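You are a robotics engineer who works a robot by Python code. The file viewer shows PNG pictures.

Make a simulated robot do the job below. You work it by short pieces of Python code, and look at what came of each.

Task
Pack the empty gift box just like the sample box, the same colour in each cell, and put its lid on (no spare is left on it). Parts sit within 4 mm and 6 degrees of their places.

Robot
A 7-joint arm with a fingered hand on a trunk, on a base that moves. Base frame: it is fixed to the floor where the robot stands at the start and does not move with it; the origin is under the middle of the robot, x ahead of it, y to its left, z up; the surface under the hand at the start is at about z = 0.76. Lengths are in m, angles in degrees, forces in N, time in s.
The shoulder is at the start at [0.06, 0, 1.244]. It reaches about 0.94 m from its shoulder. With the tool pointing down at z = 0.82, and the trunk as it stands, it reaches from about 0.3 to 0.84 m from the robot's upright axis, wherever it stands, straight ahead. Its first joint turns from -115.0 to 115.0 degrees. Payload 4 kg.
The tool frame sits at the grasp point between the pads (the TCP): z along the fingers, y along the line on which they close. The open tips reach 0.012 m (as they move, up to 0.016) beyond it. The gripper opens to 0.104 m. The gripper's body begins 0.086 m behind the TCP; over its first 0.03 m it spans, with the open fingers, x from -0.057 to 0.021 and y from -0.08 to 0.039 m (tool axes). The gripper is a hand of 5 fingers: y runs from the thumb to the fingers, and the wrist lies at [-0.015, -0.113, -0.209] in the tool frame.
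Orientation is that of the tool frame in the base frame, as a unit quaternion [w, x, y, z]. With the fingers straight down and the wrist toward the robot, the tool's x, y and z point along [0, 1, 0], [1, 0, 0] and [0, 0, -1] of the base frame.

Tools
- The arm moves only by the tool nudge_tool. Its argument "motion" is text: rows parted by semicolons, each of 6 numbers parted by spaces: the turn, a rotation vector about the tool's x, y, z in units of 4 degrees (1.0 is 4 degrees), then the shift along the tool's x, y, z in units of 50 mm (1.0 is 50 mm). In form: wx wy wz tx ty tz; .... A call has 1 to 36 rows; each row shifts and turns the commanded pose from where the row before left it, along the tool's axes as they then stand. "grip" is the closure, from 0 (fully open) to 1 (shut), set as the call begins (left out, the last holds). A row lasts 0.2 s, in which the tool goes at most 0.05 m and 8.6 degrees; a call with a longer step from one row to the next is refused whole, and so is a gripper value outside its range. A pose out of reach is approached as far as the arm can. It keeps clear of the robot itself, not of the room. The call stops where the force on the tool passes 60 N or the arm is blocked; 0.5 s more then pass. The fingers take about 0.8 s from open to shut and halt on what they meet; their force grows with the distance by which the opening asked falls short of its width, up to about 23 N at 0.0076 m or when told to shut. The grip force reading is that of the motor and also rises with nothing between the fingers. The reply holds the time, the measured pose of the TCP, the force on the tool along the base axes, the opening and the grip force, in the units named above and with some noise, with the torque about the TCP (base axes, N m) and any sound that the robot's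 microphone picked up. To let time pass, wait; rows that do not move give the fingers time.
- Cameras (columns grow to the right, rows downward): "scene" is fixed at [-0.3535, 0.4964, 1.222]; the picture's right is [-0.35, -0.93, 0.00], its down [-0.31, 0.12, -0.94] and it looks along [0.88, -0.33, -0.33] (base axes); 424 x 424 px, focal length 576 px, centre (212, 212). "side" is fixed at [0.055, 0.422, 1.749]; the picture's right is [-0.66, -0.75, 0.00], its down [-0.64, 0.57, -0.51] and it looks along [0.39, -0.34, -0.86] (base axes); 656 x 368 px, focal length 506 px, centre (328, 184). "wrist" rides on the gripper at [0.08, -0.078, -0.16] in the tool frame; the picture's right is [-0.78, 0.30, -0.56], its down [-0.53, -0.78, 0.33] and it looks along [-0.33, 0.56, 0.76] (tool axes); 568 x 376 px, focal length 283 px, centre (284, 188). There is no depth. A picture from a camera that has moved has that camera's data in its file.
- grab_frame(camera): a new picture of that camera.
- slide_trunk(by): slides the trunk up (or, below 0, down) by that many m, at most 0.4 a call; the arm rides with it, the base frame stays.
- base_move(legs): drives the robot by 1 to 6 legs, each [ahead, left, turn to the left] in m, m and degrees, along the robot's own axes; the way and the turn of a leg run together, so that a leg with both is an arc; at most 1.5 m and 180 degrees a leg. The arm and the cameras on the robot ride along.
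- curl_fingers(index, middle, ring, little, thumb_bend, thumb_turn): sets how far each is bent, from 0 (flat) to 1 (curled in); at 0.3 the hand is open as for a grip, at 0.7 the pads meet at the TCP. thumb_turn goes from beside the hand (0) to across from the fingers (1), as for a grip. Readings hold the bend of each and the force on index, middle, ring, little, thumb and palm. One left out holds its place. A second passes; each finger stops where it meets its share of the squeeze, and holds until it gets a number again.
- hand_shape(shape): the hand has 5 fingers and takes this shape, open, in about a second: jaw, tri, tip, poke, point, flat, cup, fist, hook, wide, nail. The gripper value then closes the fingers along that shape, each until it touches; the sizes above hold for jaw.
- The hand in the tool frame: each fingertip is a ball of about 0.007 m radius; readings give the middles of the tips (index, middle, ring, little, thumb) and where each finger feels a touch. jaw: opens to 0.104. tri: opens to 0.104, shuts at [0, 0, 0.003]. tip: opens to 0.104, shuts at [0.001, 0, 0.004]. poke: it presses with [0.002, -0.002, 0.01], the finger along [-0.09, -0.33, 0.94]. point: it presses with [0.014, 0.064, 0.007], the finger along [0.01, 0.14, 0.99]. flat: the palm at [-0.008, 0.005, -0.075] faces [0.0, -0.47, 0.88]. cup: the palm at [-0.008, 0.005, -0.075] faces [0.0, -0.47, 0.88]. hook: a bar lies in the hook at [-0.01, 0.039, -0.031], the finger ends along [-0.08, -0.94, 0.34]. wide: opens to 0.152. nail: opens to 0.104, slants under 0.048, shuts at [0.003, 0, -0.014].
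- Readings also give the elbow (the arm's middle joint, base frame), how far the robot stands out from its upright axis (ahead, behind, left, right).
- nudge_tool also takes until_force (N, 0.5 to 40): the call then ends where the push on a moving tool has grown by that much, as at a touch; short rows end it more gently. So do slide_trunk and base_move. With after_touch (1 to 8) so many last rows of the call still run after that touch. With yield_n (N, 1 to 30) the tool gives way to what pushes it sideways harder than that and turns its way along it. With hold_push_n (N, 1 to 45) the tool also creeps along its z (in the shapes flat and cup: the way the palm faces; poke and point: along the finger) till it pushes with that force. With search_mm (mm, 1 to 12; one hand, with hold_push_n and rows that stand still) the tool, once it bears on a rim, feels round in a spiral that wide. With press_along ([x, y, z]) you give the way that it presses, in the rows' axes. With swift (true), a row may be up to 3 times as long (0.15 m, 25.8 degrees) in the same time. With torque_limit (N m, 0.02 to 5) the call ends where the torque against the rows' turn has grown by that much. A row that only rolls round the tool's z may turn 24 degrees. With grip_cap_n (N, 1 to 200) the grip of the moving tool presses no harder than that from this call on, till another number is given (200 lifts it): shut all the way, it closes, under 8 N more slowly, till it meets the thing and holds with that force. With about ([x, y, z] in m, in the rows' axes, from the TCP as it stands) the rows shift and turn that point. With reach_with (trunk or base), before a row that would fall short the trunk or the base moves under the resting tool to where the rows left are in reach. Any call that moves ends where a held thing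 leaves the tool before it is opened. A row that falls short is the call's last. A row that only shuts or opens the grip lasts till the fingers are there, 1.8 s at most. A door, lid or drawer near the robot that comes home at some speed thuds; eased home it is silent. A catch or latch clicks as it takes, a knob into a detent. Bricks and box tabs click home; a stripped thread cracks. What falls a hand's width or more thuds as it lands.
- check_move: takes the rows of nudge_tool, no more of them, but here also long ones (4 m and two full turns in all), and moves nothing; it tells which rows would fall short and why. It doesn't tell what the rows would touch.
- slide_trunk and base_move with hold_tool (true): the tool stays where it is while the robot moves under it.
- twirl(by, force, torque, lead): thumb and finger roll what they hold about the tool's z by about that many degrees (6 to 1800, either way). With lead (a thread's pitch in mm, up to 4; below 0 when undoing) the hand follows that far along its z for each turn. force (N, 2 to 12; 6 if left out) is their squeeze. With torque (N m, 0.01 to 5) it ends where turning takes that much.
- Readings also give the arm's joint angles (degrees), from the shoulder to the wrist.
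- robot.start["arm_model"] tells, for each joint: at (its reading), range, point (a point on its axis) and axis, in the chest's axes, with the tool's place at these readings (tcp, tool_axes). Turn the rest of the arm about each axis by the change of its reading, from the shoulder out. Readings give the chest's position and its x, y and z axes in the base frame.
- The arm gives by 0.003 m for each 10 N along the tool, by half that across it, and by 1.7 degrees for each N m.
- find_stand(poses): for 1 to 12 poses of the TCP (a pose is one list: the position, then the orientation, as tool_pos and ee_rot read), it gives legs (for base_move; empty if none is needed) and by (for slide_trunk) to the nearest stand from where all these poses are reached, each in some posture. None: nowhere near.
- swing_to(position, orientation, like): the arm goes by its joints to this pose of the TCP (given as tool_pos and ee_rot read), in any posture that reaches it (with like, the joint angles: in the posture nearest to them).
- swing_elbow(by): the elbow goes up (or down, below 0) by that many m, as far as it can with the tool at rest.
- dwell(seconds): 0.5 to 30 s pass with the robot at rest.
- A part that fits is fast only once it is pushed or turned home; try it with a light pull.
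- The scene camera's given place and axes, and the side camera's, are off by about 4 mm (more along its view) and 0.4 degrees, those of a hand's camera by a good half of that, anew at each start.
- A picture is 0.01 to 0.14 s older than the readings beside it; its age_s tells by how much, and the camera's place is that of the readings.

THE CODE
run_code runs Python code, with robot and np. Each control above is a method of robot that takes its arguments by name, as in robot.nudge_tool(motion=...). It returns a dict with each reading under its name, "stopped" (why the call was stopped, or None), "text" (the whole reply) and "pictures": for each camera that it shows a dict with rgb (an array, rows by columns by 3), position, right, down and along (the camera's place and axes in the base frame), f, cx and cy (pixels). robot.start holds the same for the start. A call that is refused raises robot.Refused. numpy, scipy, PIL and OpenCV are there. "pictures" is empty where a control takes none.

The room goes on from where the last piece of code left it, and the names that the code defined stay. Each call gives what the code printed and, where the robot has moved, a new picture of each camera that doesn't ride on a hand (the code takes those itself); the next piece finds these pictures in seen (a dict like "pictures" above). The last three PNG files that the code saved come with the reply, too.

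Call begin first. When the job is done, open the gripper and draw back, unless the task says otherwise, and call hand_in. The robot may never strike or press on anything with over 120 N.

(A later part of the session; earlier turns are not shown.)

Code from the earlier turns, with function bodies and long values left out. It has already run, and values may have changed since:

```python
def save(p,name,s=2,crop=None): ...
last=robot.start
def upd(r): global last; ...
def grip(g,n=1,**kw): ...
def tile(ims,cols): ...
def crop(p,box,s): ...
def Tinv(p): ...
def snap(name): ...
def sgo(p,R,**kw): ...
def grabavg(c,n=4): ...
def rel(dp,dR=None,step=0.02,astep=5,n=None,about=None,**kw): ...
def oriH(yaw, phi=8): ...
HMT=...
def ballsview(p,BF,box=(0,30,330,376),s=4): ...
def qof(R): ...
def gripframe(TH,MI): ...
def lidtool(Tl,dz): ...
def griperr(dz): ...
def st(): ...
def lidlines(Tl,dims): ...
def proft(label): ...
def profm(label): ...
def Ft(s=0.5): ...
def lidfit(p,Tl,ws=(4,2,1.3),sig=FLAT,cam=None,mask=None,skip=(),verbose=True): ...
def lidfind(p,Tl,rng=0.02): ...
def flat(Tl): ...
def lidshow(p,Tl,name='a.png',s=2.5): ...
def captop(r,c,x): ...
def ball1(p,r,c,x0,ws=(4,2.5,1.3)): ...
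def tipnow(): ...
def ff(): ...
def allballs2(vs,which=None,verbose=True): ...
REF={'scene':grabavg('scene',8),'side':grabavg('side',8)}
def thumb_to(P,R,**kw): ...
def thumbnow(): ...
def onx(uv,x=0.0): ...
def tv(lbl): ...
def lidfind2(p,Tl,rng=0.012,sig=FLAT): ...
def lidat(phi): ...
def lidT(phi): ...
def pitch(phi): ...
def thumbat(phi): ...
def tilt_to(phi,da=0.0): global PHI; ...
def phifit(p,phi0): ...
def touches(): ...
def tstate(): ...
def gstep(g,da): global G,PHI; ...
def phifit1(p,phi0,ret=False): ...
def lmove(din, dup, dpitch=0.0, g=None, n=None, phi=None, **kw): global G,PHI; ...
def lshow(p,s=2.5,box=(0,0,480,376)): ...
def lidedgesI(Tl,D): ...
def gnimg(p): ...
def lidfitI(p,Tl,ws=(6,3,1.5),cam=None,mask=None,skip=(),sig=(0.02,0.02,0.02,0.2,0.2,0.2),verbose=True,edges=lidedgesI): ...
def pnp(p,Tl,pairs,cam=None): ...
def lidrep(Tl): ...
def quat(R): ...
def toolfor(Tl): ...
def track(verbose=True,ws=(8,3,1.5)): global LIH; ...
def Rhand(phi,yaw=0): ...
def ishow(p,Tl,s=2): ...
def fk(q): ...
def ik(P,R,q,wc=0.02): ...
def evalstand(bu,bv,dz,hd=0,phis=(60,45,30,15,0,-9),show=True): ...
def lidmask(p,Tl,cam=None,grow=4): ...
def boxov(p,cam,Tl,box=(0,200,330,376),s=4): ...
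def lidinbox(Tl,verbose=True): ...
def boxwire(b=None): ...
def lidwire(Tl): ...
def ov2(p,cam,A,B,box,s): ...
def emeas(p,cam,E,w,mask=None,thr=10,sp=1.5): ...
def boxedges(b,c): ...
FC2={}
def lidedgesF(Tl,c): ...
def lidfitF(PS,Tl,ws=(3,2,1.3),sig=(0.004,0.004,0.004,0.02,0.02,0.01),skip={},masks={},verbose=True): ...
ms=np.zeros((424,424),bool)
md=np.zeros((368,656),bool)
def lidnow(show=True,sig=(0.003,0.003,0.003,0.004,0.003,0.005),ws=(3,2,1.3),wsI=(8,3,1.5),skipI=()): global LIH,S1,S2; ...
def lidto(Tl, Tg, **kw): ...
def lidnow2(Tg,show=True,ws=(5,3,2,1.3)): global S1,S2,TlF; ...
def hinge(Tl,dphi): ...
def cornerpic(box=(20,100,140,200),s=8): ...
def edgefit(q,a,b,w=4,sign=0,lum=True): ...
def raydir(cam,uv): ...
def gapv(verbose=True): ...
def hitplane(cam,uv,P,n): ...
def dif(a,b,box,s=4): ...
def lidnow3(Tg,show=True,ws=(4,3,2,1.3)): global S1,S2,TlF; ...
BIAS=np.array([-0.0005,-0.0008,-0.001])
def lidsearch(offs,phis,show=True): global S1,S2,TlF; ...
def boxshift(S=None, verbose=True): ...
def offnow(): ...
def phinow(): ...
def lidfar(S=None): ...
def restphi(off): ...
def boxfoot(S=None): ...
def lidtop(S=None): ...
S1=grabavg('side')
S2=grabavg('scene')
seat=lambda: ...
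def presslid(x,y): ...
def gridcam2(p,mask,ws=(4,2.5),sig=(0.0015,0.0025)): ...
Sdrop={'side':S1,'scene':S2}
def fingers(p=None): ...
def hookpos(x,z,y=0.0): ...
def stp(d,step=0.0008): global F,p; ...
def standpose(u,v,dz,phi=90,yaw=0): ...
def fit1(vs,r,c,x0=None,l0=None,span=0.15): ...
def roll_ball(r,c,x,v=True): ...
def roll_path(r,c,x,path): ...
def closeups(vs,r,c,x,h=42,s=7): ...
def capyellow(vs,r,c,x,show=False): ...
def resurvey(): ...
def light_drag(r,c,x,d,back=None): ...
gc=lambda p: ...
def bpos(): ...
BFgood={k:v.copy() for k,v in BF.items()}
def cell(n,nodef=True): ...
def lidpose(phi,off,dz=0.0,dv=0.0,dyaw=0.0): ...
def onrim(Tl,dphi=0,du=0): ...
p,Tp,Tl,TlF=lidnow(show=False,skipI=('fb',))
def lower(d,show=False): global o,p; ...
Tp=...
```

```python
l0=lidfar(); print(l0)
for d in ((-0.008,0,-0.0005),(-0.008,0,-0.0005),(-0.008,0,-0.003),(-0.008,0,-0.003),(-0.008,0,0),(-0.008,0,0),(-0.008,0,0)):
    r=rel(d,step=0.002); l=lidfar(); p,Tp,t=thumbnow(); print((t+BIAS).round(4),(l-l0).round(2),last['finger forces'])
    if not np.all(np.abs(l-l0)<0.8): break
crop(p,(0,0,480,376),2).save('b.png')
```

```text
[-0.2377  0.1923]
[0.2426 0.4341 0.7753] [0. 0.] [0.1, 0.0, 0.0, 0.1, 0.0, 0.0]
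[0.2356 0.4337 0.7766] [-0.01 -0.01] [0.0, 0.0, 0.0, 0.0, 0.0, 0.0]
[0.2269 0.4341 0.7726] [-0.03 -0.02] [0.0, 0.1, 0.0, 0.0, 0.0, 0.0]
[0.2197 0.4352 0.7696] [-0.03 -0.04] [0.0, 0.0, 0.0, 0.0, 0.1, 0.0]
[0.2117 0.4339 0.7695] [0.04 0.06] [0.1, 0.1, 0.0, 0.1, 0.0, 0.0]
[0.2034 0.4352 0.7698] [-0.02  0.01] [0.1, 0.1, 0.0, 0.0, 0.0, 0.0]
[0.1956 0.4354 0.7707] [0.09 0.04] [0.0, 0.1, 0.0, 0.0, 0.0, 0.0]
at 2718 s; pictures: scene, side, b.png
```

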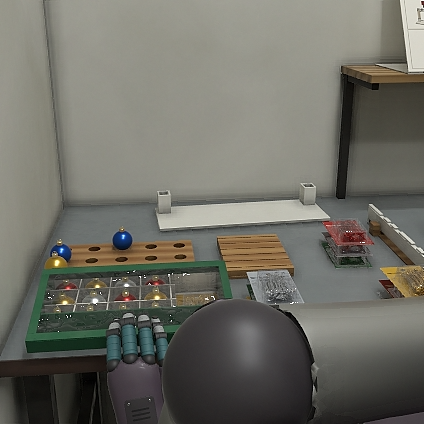

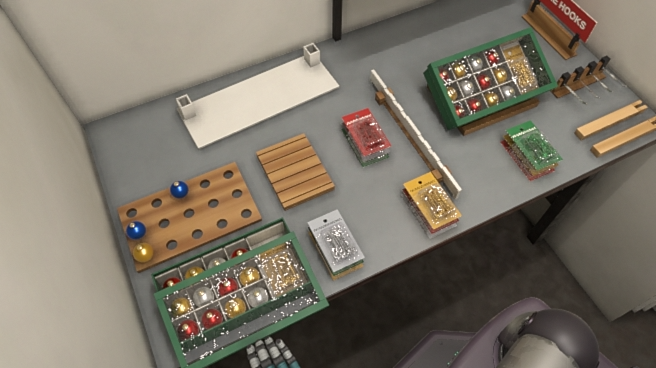

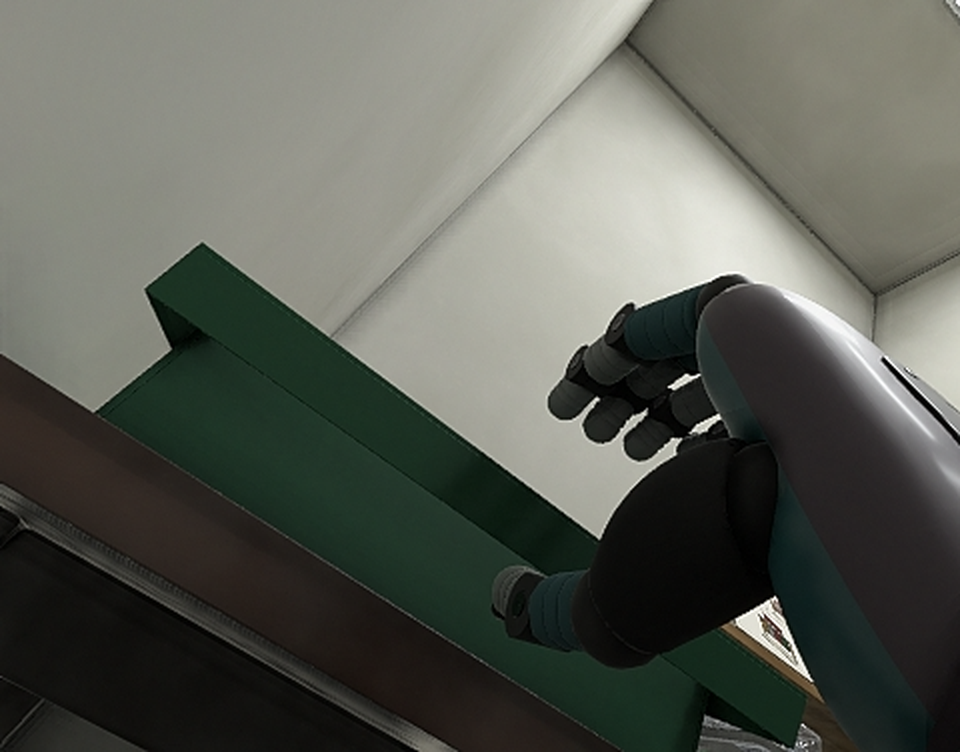

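```python
p,Tp,t=thumbnow(); t=t+BIAS
r=rel((0.193-t[0],0.4330-t[1],0),step=0.002); r=rel((0,0,0.7975-t[2]),step=0.005)
p,Tp,t=thumbnow(); print((t+BIAS).round(4),(lidfar()-l0).round(2))
r=rel((0.008,0,0),step=0.002); print((lidfar()-l0).round(2),last['finger forces'][4])
for k in range(4):
    r=rel((0.002,0,0),step=0.0007); l=lidfar()-l0; print(k,l.round(2),last['finger forces'][4])
    if not np.all(np.abs(l)<0.5): break
p,o=lidsearch(np.arange(0.042,0.050,0.001),(-10.7,-10.1)); s=boxshift(S1)
```

```text
[0.1923 0.4322 0.7975] [ 0.07 -0.04]
[-0.    0.01] 0.0
0 [0.06 0.02] 0.1
1 [0.7 0.4] 0.2
[(329, np.float64(0.04700000000000001), -10.7), (328, np.float64(0.04800000000000001), -10.1), (325, np.float64(0.04700000000000001), -10.1)]
  fitF [-0.5 -0.3 -0.1] [0.02 0.53 0.11]
     side {'f': (91, -0.5), 'l': (54, -0.16), 'r': (52, -0.34), 'nb': (40, 0.26), 'wf': (94, -0.26), 'wn': (47, 0.37)}
     scene {'l': (48, -0.05), 'nl': (8, -0.45), 'nb': (50, -0.07)}
  corners {'FL': [-47.8, -0.1, -0.9], 'FR': [-47.2, -0.1, -0.9], 'NL': [-45.3, -0.4, -29.4], 'NR': [-44.7, -0.4, -29.4]}
  phi -10.2 thumb in lid (in,v,up) [-6.1  0.1 11. ] thumb [0.2051 0.4318 0.798 ] f [0.0, 0.0, 0.0, 0.1, 0.1, 0.0]
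  box far rim shift mm [-0.05 -0.16]
at 2726 s; pictures: scene, side, a.png, b.png
```

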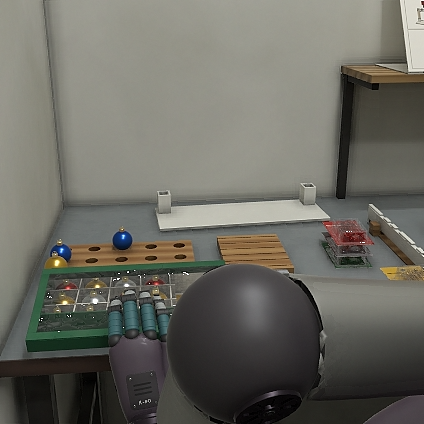

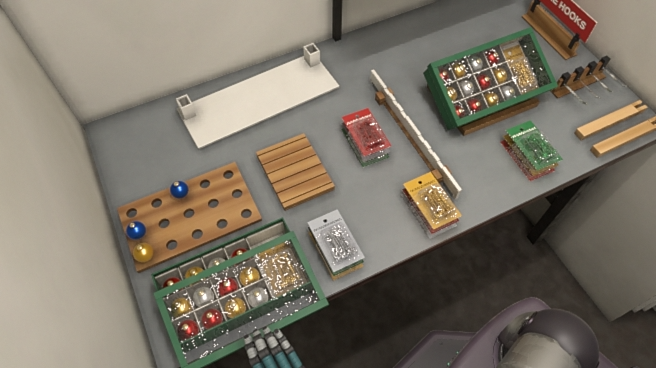

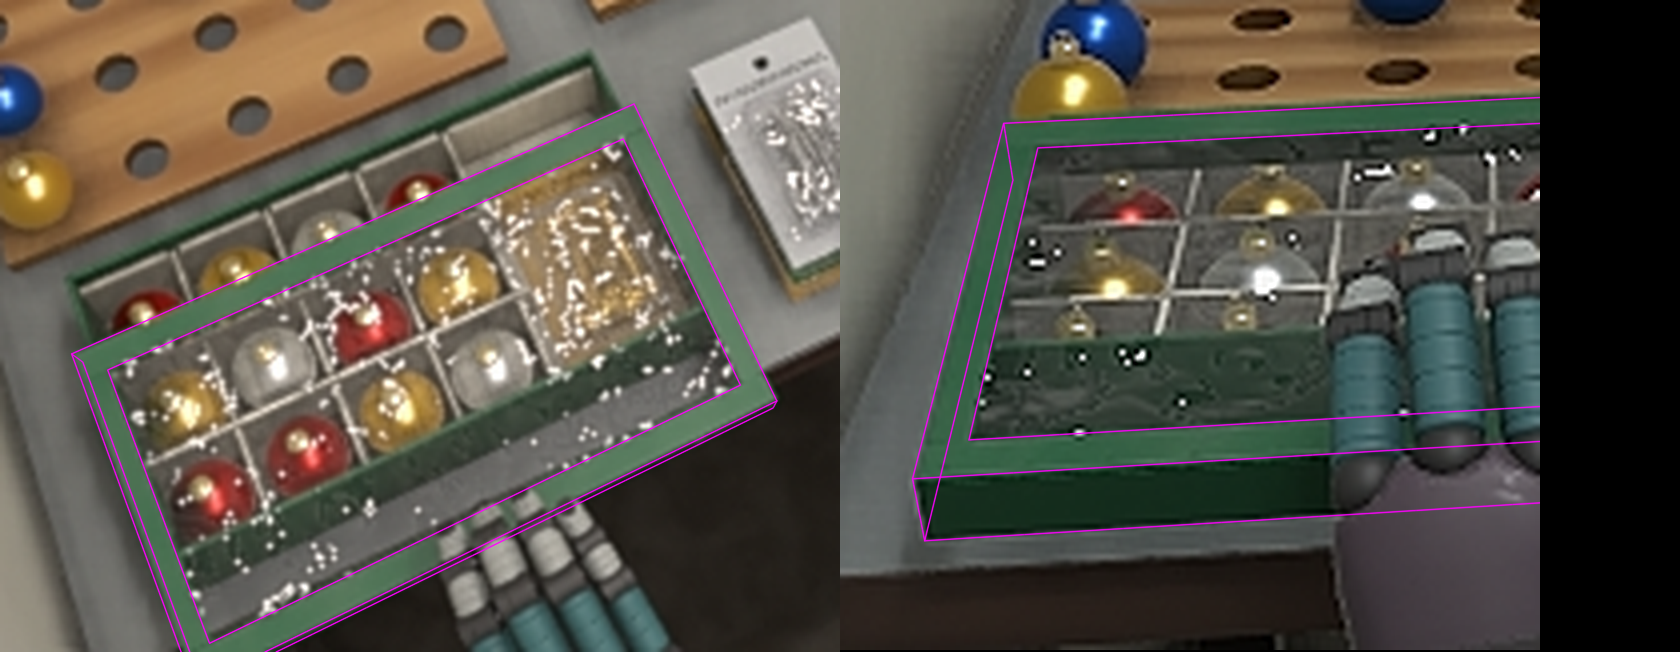

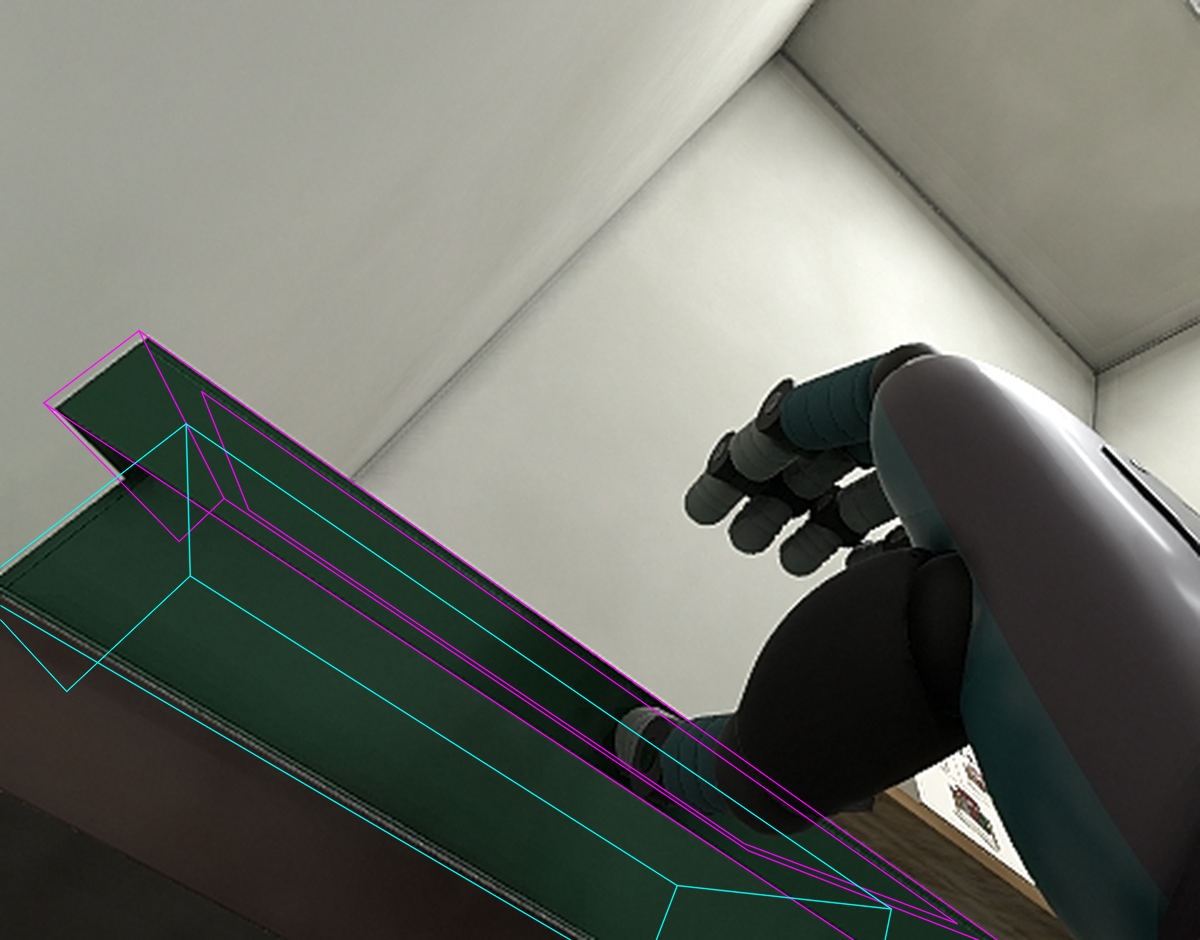

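```python
for k,dz in enumerate((0.0019,0.0018,0.0015,0.0014,0.0012)):
    o0=offnow(); du=min(0.008,o0-0.0075)
    r=rel((du,0.0001,dz*du/0.008),step=0.001)
    p,o=lidsearch(np.arange(o0-du-0.002,o0-du+0.0025,0.001),[restphi(o0-du)],show=(k==4)); s=boxshift(S1); print('foot',boxfoot(S2))
    if last['finger forces'][4]>0.7 or abs(o['FL'][0]-o['FR'][0])>2.6: print('halt'); break
```

```text
[(308, np.float64(0.0395), np.float64(-9.74859424168536)), (293, np.float64(0.0385), np.float64(-9.74859424168536)), (276, np.float64(0.0405), np.float64(-9.74859424168536))]
  fitF [ 0.6 -0.7 -1.1] [-0.09 -0.84  0.24]
     side {'f': (101, -0.13), 'l': (56, -0.2), 'r': (54, -0.24), 'nb': (50, 0.13), 'wf': (87, -0.4), 'wn': (45, 0.42)}
     scene {'l': (48, 0.07), 'nl': (6, -0.51), 'nb': (47, 0.52)}
  corners {'FL': [-39.2, -0.4, -0.1], 'FR': [-38.1, -0.3, 0.5], 'NL': [-36.4, -1.0, -29.7], 'NR': [-35.3, -1.0, -29.1]}
  phi -10.6 thumb in lid (in,v,up) [-7.1  0.5 12.3] thumb [0.2129 0.4317 0.7989] f [0.0, 0.0, 0.0, 0.0, 0.2, 0.0]
  box far rim shift mm [-0.03  0.02]
foot [  nan -0.71]
[(305, np.float64(0.030650000000000004), np.float64(-9.055571583208216)), (298, np.float64(0.031650000000000005), np.float64(-9.055571583208216)), (283, np.float64(0.029650000000000003), np.float64(-9.055571583208216))]
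  fitF [ 0.5 -1.  -0.9] [-0.04 -0.53  0.03]
     side {'f': (101, -0.02), 'l': (58, -0.22), 'r': (54, -0.29), 'nb': (54, -0.08), 'wf': (72, -0.13), 'wn': (46, 0.07)}
     scene {'l': (46, 0.02), 'nl': (8, -0.45), 'nb': (16, 0.92)}
  corners {'FL': [-30.0, -0.9, -0.1], 'FR': [-29.9, -0.9, 0.1], 'NL': [-27.7, -1.0, -26.9], 'NR': [-27.6, -1.0, -26.7]}
  phi -9.6 thumb in lid (in,v,up) [-7.9  0.  11.6] thumb [0.2207 0.4314 0.8008] f [0.1, 0.0, 0.0, 0.0, 0.2, 0.1]
  box far rim shift mm [-0.56 -0.38]
foot [-0.11 -0.57]
[(295, np.float64(0.021950000000000004), np.float64(-8.463409154518645)), (276, np.float64(0.022950000000000005), np.float64(-8.463409154518645)), (249, np.float64(0.023950000000000006), np.float64(-8.463409154518645))]
  fitF [-1.1 -1.  -1. ] [-0.04 -0.11  0.11]
     side {'f': (101, -0.43), 'l': (57, -0.21), 'r': (53, -0.28), 'nb': (48, -1.15), 'wf': (82, -0.36), 'wn': (12, -0.3)}
     scene {'l': (44, 0.02), 'nl': (5, -0.6), 'nb': (20, 0.3)}
  corners {'FL': [-23.2, -0.8, -1.1], 'FR': [-22.6, -0.8, -0.8], 'NL': [-21.4, -1.1, -25.1], 'NR': [-20.8, -1.1, -24.8]}
  phi -8.6 thumb in lid (in,v,up) [-6.   1.3 10.5] thumb [0.2294 0.4327 0.8021] f [0.1, 0.0, 0.0, 0.0, 0.1, 0.0]
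  box far rim shift mm [-0.02 -0.17]
foot [-0.17 -0.68]
[(271, np.float64(0.0139), np.float64(-8.037146395132858)), (245, np.float64(0.0129), np.float64(-8.037146395132858)), (218, np.float64(0.014899999999999998), np.float64(-8.037146395132858))]
  fitF [ 1.1 -0.6 -1. ] [-0.07 -1.2   0.1 ]
     side {'f': (101, 0.21), 'l': (57, -0.19), 'r': (53, -0.26), 'nb': (54, 0.04), 'wf': (35, 0.52), 'wn': (11, 0.46)}
     scene {'l': (44, 0.05), 'nl': (7, -0.18), 'nb': (31, 0.59)}
  corners {'FL': [-12.7, -0.5, 0.7], 'FR': [-12.2, -0.5, 1.1], 'NL': [-10.6, -0.8, -25.1], 'NR': [-10.2, -0.8, -24.7]}
  phi -9.2 thumb in lid (in,v,up) [-8.7 -0.5 12.4] thumb [0.2371 0.4313 0.8035] f [0.1, 0.0, 0.1, 0.0, 0.1, 0.0]
  box far rim shift mm [-0.74 -0.19]
foot [-0.11  0.01]
[(293, np.float64(0.0095), np.float64(-7.6333305872313035)), (293, np.float64(0.0085), np.float64(-7.6333305872313035)), (239, np.float64(0.0075), np.float64(-7.6333305872313035))]
  fitF [ 0.2 -1.  -1.3] [-0.07 -0.45  0.07]
     side {'f': (100, -0.15), 'l': (56, -0.2), 'r': (52, -0.32), 'nb': (53, -0.95), 'wf': (91, 0.03), 'wn': (7, -0.42)}
     scene {'l': (43, 0.05), 'nl': (7, -0.44), 'nb': (38, 0.3)}
  corners {'FL': [-9.2, -0.9, -0.8], 'FR': [-8.9, -0.9, -0.4], 'NL': [-7.6, -1.1, -23.4], 'NR': [-7.3, -1.1, -23.0]}
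  phi -8.1 thumb in lid (in,v,up) [-6.3 -0.4 11.9] thumb [0.2427 0.4311 0.8052] f [0.0, 0.0, 0.0, 0.0, 0.1, 0.1]
  box far rim shift mm [1.63 1.88]
foot [-0.11  0.05]
at 2738 s; pictures: scene, side, a.png, b.png
```

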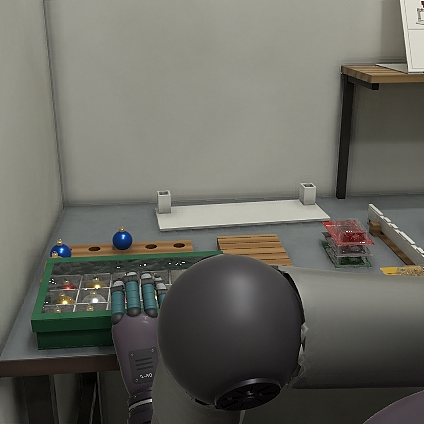

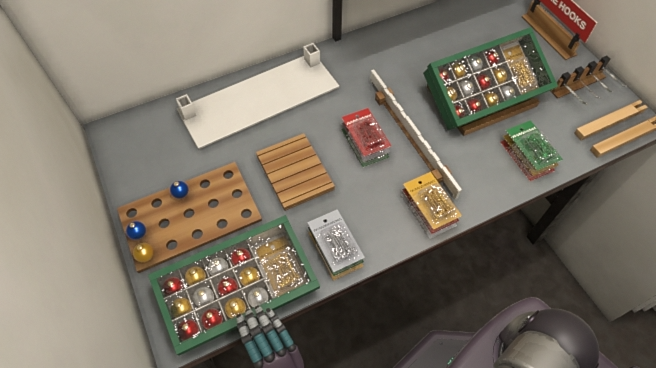

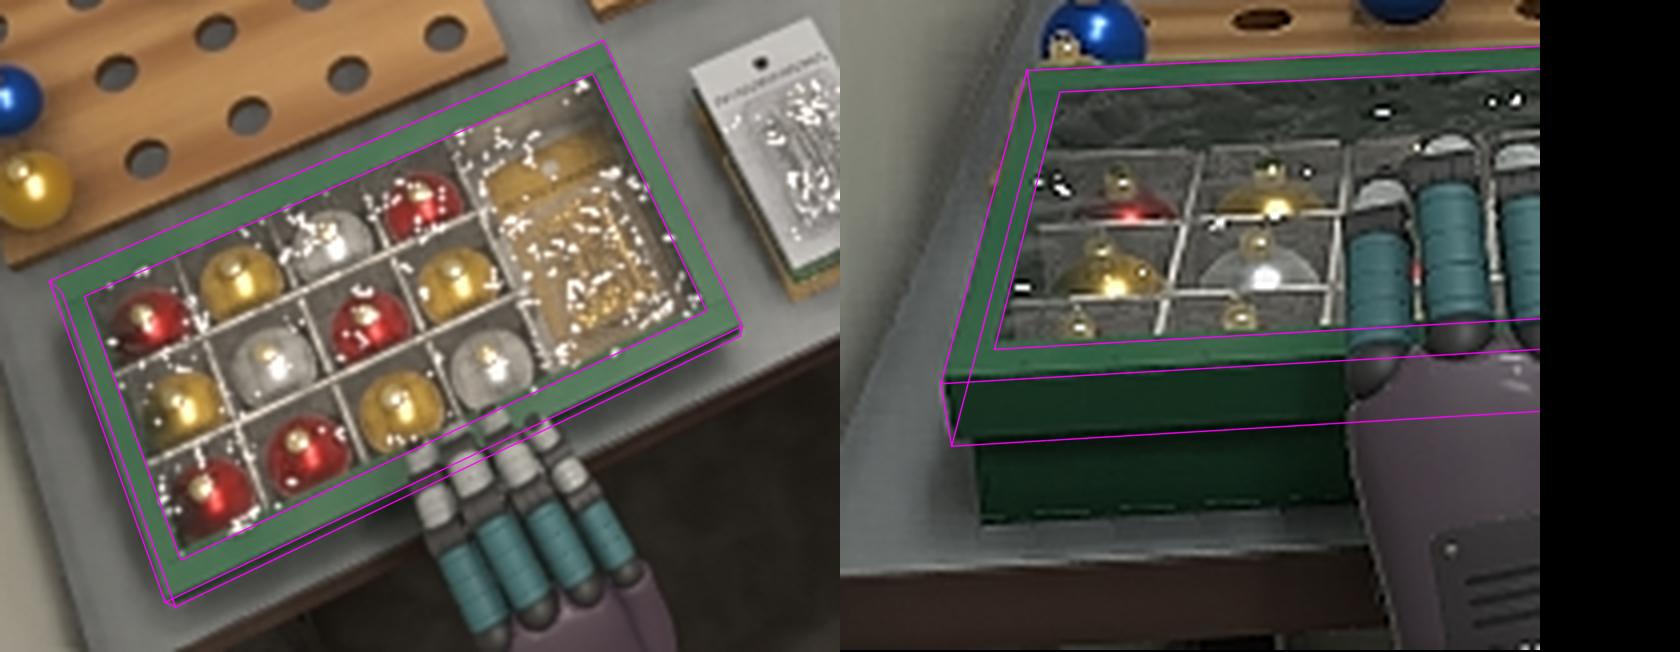

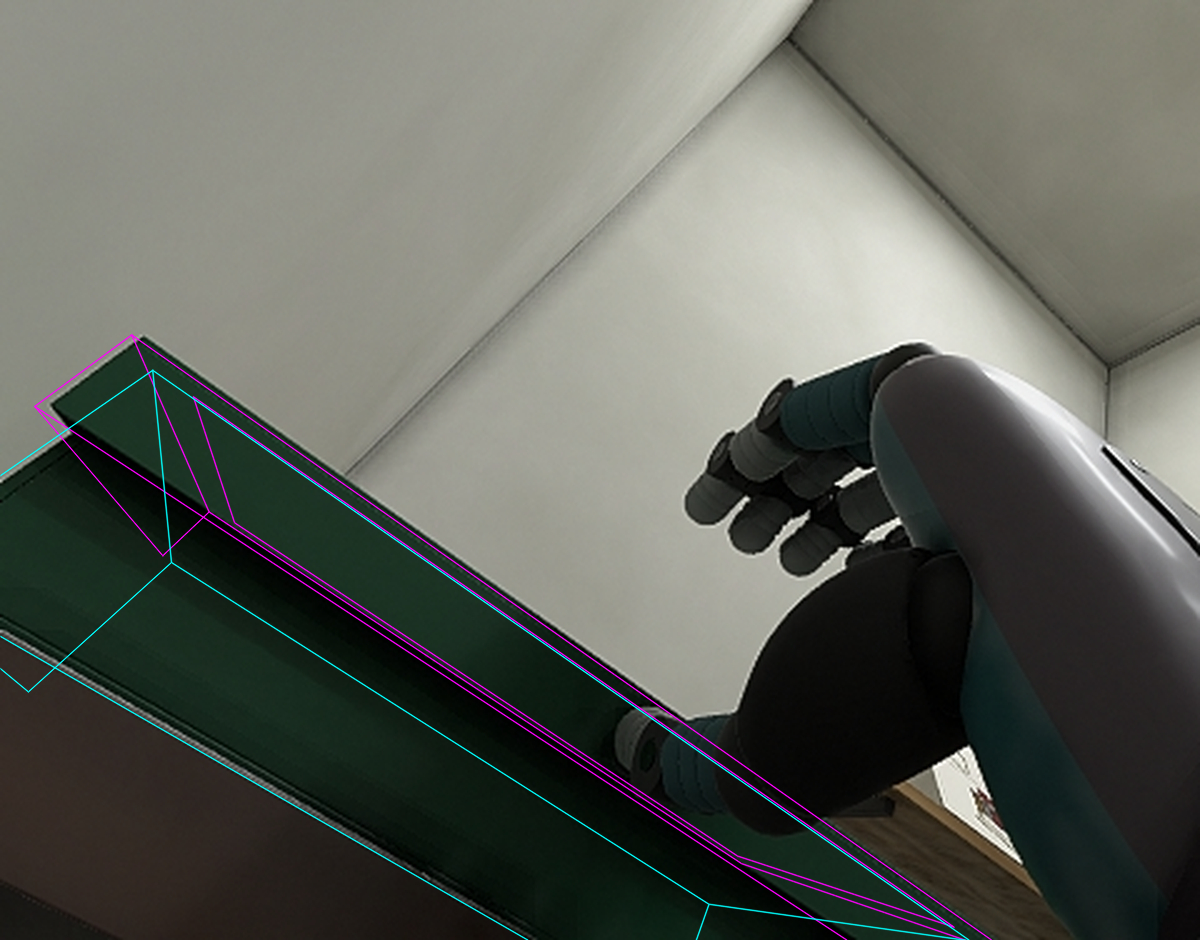

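```python
l0=lidfar(S1); T0=TlF; top0=lidtop(S2); print(l0,top0,boxfoot(S2))
r=rel((0.0025,0.0006,0.0003),step=0.0006)
for k in range(9):
    S=grabavg('scene'); l=lidfar()-l0; top=lidtop(S); p,Tp,t=thumbnow()
    print(k,l.round(2),'thumb',(t+BIAS).round(4),last['finger forces'][4],'foot',boxfoot(S),'top',top,[x for x in last['text'].split('\n') if 'sound' in x or 'heard' in x])
    if last['finger forces'][4]>0.65 or np.isnan(l).any() or l.mean()<1.0+k*0.4 or top[0]>top0[0]+4: break
    if l.mean()>7.6: break
    r=rel((0.001 if l.mean()<5 else 0.0006,0,0.0001),step=0.0004)
tile([crop(S,(25,235,245,360),4),crop(grabavg('side'),(135,205,345,368),3)],2).save('a.png')
```

```text
[-0.5862 -0.0075] [257, 247] [-0.11  0.05]
0 [3.19 2.3 ] thumb [0.2453 0.4326 0.8052] 0.0 foot [-0.04  0.05] top [256, 247] []
1 [3.78 2.42] thumb [0.2468 0.4318 0.8037] 0.1 foot [-0.11  0.06] top [256, 247] []
2 [4.4  3.13] thumb [0.2468 0.4318 0.8041] 0.1 foot [-0.05  0.05] top [256, 247] []
3 [4.68 3.74] thumb [0.2474 0.4318 0.8053] 0.0 foot [-0.07  0.06] top [256, 247] []
4 [5.1 4.2] thumb [0.2488 0.4318 0.8047] 0.0 foot [-0.06  0.04] top [255, 247] []
5 [5.35 4.63] thumb [0.2487 0.4323 0.8048] 0.1 foot [-0.08  0.04] top [255, 247] []
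6 [ nan 4.82] thumb [0.2513 0.4324 0.8048] 0.0 foot [-0.07  0.03] top [255, 247] []
at 2748 s; pictures: scene, side, a.png
```

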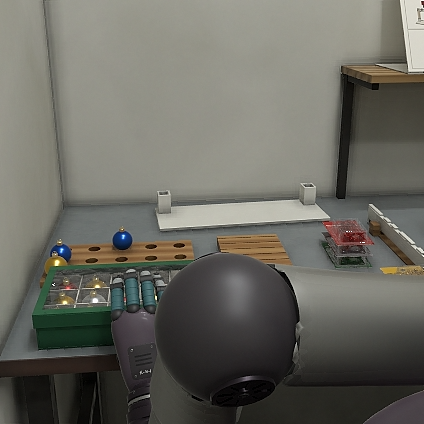

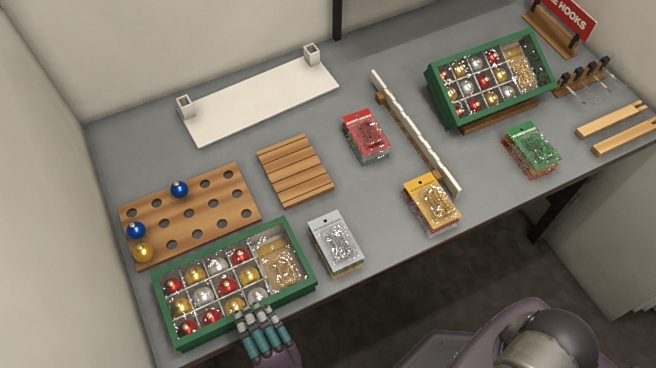

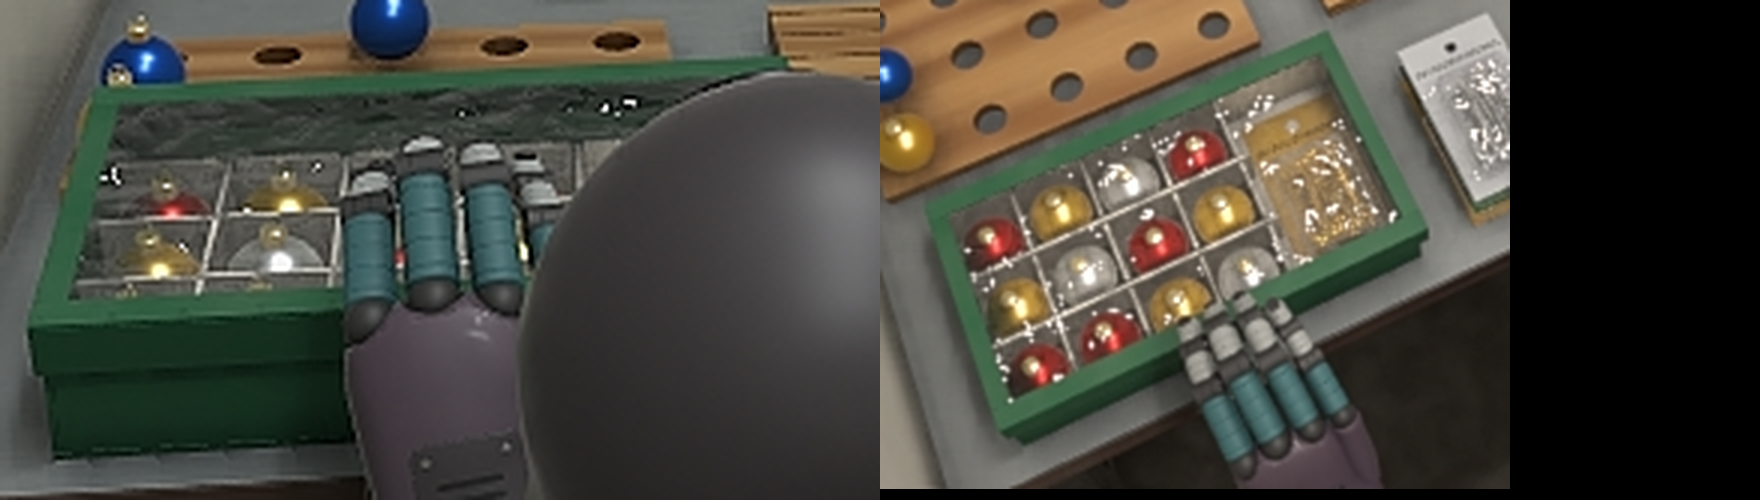

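```python
print(last['text'])
r=rel((-0.02,0,0),step=0.003); print([x for x in r['text'].split('\n') if 'sound' in x or 'heard' in x])
S1=grabavg('side'); S2=grabavg('scene')
TlF=lidfitF({'side':S1,'scene':S2},seat(),ws=(3,2,1.3),sig=(0.003,0.003,0.003,0.01,0.02,0.01),masks={'scene':ms,'side':md}); lidinbox(TlF); print(boxfoot(S2))
T_=lidfitF({k:dict(v) for k,v in Sdrop.items()},seat(),ws=(3,2,1.3),sig=(0.003,0.003,0.003,0.01,0.02,0.01),masks={'scene':ms,'side':md},verbose=False); print('first time:'); lidinbox(T_)
tile([ov2(S1,FC2['side'],lidwire(TlF),[],(135,205,345,368),4),ov2(S2,FC2['scene'],lidwire(TlF),[],(10,245,150,375),5)],2).save('a.png')
tile([crop(REF['side'],(135,205,345,368),4),crop(S1,(135,205,345,368),4)],2).save('b.png')
save(snap('t'),'c.png')
```

```text
time: 2747.5
tool_pos: [0.3544, 0.3556, 0.8393]
ee_rot: [0.588, 0.513, 0.47, 0.413]
wrist_force: [0.0, 0.2, -0.7]
mean force: [-0.05, -0.05, 0.24]
torque: [-0.01, 0.0, 0.0]
gripper_width: 0.0521
gripper_force: 0.1
shape: jaw
bend: [0.5, 0.49, 0.49, 0.5, 0.5, 1.0]
finger forces: [0.1, 0.1, 0.0, 0.1, 0.0, 0.0]
fingertips: [[0.0059, 0.0348, 0.0043], [-0.011, 0.0335, 0.0042], [-0.0277, 0.0344, -0.0005], [-0.0431, 0.0356, -0.0115], [-0.0002, -0.0347, 0.004]]
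joint angles: [-89.9, 76.9, -31.8, 100.6, 88.3, -97.5, -13.5]
elbow: [-0.0343, 0.3667, 1.0223]
trunk travel left (down, up): [-0.522, 0.468]
robot x, y, heading: [-0.094, 0.0239, 0.0]
stands out: [0.466, 0.276, 0.404, 0.276]
chest position: [-0.0946, 0.0269, 0.9431]
chest axes: [[1.0, -0.0001, -0.0005], [0.0001, 1.0, -0.0024], [0.0005, 0.0024, 1.0]]
[]
  fitF [ 0.2 -1.1 -1.2] [ 0.41 -0.4   0.11]
     side {'f': (98, -0.24), 'l': (53, -0.27), 'r': (49, -0.39), 'wf': (90, -0.12), 'wn': (30, 0.49)}
     scene {'f': (29, 0.33), 'l': (35, 0.06), 'nl': (9, -0.37), 'nb': (14, 0.15)}
  corners {'FL': [0.1, -0.8, -19.6], 'FR': [0.7, -0.8, -21.6], 'NL': [0.1, -1.1, -20.7], 'NR': [0.7, -1.1, -22.8]}
[-0.05  0.01]
first time:
  corners {'FL': [0.9, -0.5, -19.7], 'FR': [1.4, -0.5, -21.6], 'NL': [0.9, -0.7, -20.7], 'NR': [1.4, -0.7, -22.5]}
at 2750 s; pictures: scene, side, a.png, b.png, c.png
```

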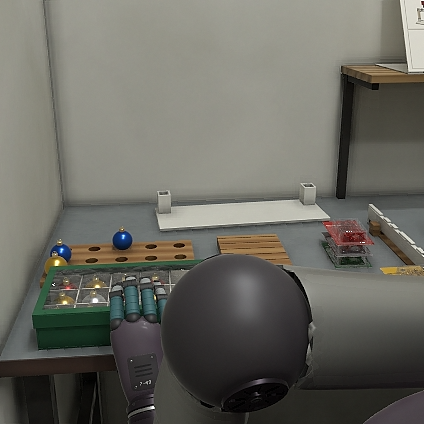

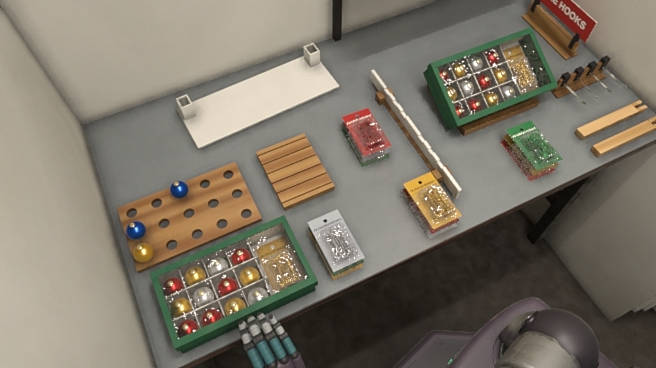

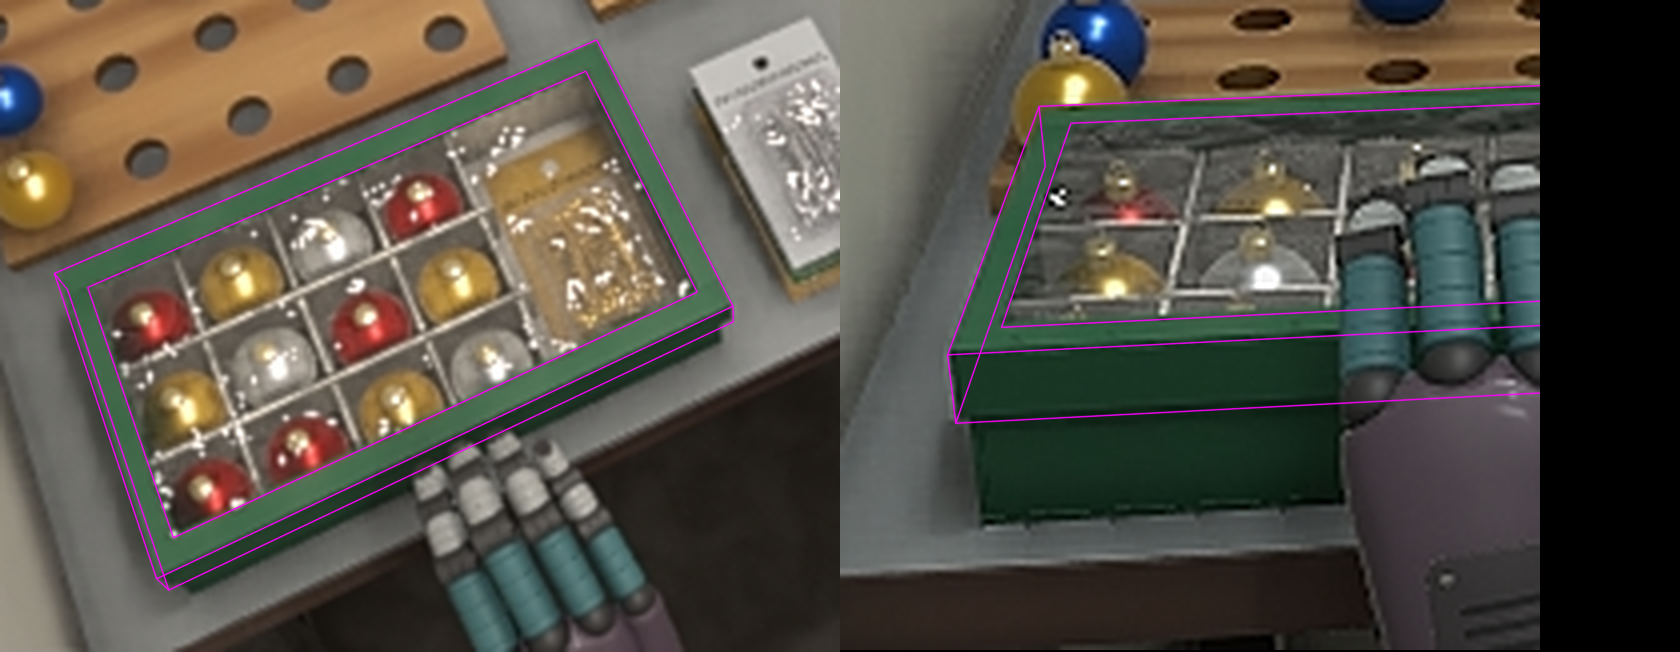

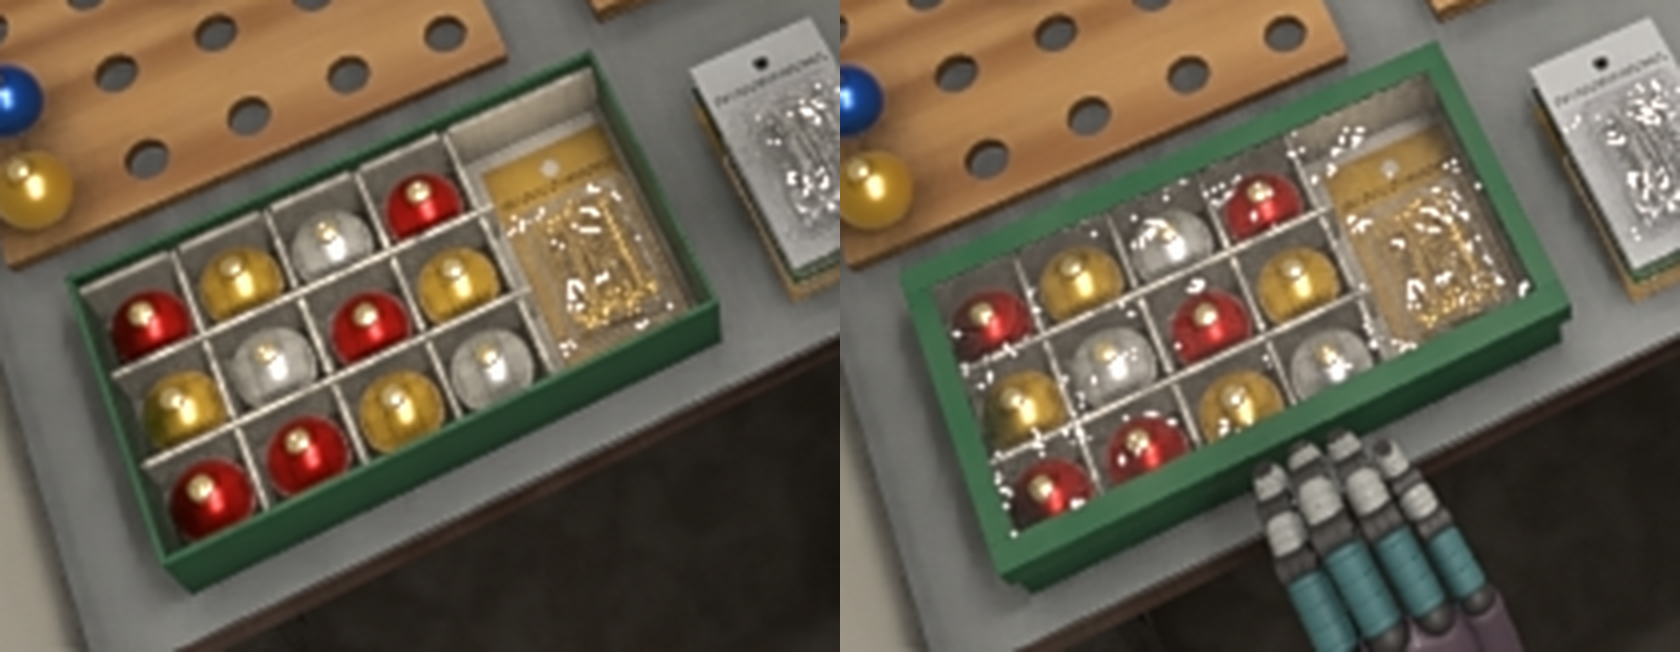

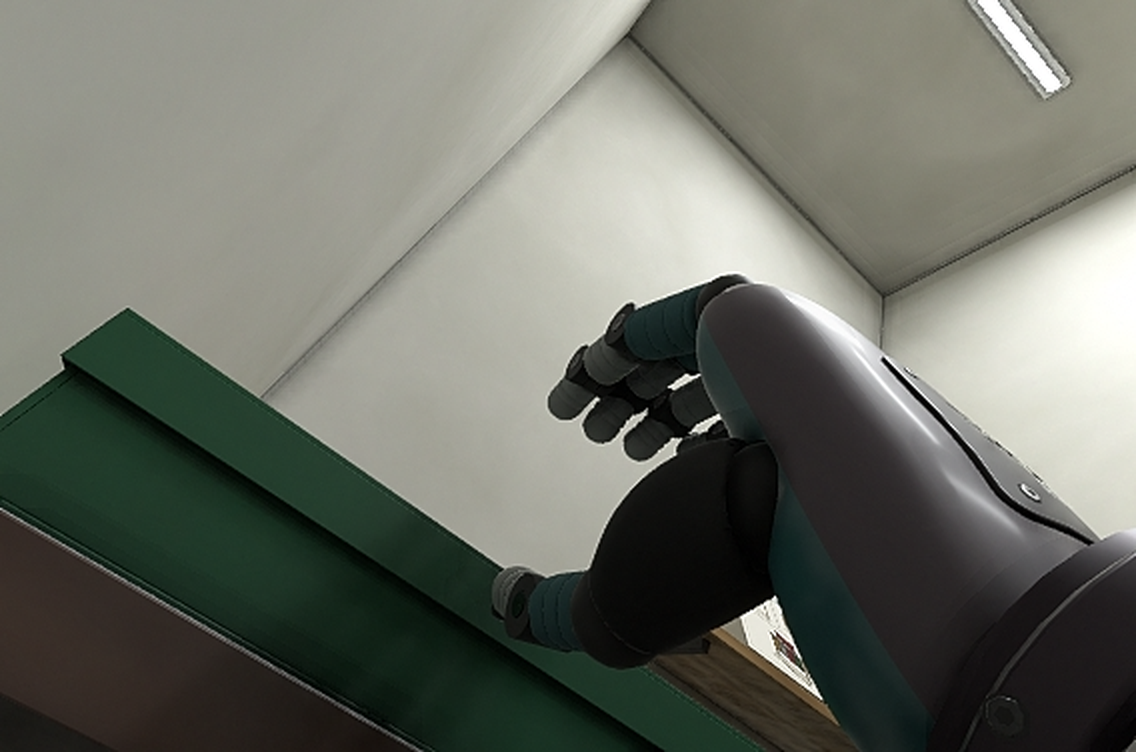

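```python
r=rel((-0.02,0,0),step=0.01)
r=rel((0,0,0.11),step=0.02)
r=sgo((0.27,0.43,1.0),oriH(0,55),step=0.02,astep=3); print(last['joint angles'],Tinv(last['elbow']).round(3))
r=sgo((0.33,0.41,1.0),oriH(0,25),step=0.02,astep=3); print(last['joint angles'],Tinv(last['elbow']).round(3))
r=upd(robot.slide_trunk(by=0.3,hold_tool=True)); print(r['stopped'],last['joint angles'],Tinv(last['elbow']).round(3),last['chest position'])
x,y,hd=last['robot x, y, heading']
r=upd(robot.base_move(legs=[[-x,-y,0]])); print(r['stopped'],last['robot x, y, heading'])
r=sgo((0.40,0.36,0.95),oriH(30,3),step=0.02,astep=4); print(last['joint angles'],Tinv(last['elbow']).round(3))
upd(robot.hand_shape(shape='tip')); grip(0.87,2)
```

```text
[-91.3, 27.9, -33.9, 107.3, 90.7, -71.1, -46.9] [-0.088  0.172  1.251]
[-72.8, 18.3, -29.3, 96.8, 118.0, -51.3, -82.2] [-0.038  0.124  1.275]
None [-75.9, 58.5, -34.2, 103.7, 97.3, -31.4, -26.5] [-0.049  0.311  1.422] [-0.0947, 0.0265, 1.2409]
None [-0.0018, -0.0014, 0.1]
[-42.6, 45.8, -12.1, 116.4, 16.7, -20.0, 5.1] [0.19  0.23  1.484]
at 2771 s; pictures: scene, side
```

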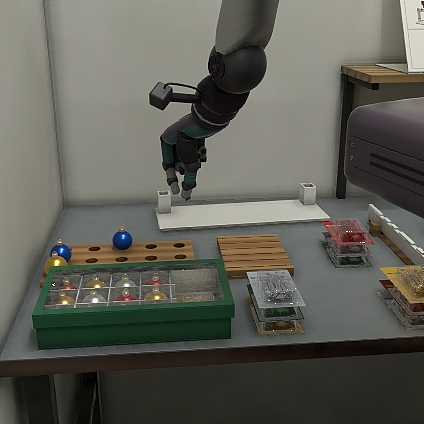

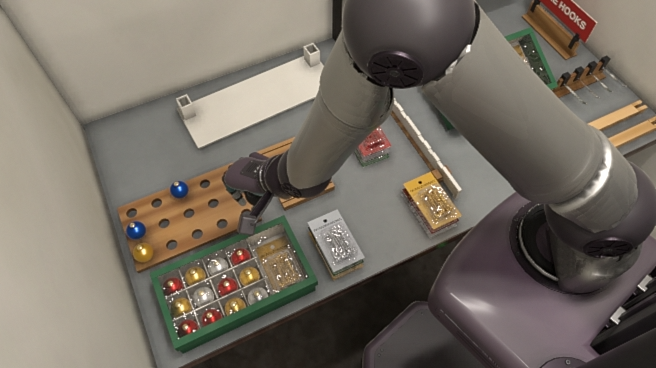

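```python
vs=[]
for pp,yaw in (((0.42,0.36,0.885),45),((0.42,0.43,0.885),45),((0.42,0.50,0.885),45),((0.38,0.50,0.885),50),((0.37,0.40,0.885),45)):
    sgo(pp,oriH(yaw,3),step=0.03); p=snap('t'); gridcam2(p,HMT); vs.append(p)
BF=allballs2(vs)
print({k:((BF[k][:2]-BFgood[k][:2])*1000).round(1).tolist() for k in BF})
ballsview(vs[1],BF,s=3).save('a.png'); save(vs[0],'b.png')
```

```text
grid [-1.05  0.19  0.16] res 0.33 260
  grid [-1.04  0.34 -0.42] res 0.17 264
  grid [-1.31 -0.33 -1.34] res 0.13 159
  grid [-0.74  0.47 -1.77] res 0.14 177
  grid [-1.24 -0.2   0.72] res 0.24 221
0 0 off [-0.8  0.1 -0. ] |0.8| lean [-2.3 -1.7] |2.8| score 7.1
0 1 off [0.9 1.5 0.6] |1.7| lean [-0.3 -2.5] |2.5| score 5.9
0 2 off [-0.9  1.7  0.2] |1.9| lean [-1.8 -2.3] |2.9| score 6.3
0 3 off [-1.8  0.5 -0.1] |1.8| lean [-0.9 -2. ] |2.2| score 7.1
1 0 off [-0.3 -1.2  0.8] |1.3| lean [-2.1  0.4] |2.1| score 7.2
1 1 off [1.3 0.8 0.8] |1.5| lean [-2.2 -2.4] |3.3| score 6.3
1 2 off [-2.  -0.7 -0. ] |2.1| lean [-2.1 -2.3] |3.1| score 7.5
1 3 off [0.1 0.3 0.5] |0.3| lean [-0.6 -1.8] |1.9| score 7.1
2 0 off [1.3 0.5 0.1] |1.4| lean [-3.1 -0.9] |3.2| score 7.4
2 1 off [ 0.8  0.8 -0.2] |1.2| lean [0.3 0.6] |0.7| score 7.4
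2 2 off [1.4 1.1 0. ] |1.8| lean [-1.   0.4] |1.1| score 7.2
2 3 off [1.2 1.4 0.1] |1.9| lean [-2.2 -1.2] |2.5| score 6.8
{(0, 0): [-0.3, -0.3], (0, 1): [-0.6, 0.1], (0, 2): [-0.5, 0.4], (0, 3): [-0.1, 0.4], (1, 0): [-0.3, -0.0], (1, 1): [-0.2, 0.3], (1, 2): [-0.2, 0.1], (1, 3): [-0.5, 0.3], (2, 0): [0.2, 0.1], (2, 1): [0.2, 0.4], (2, 2): [-0.1, 0.2], (2, 3): [-0.1, 0.2]}
at 2779 s; pictures: scene, side, a.png, b.png
```

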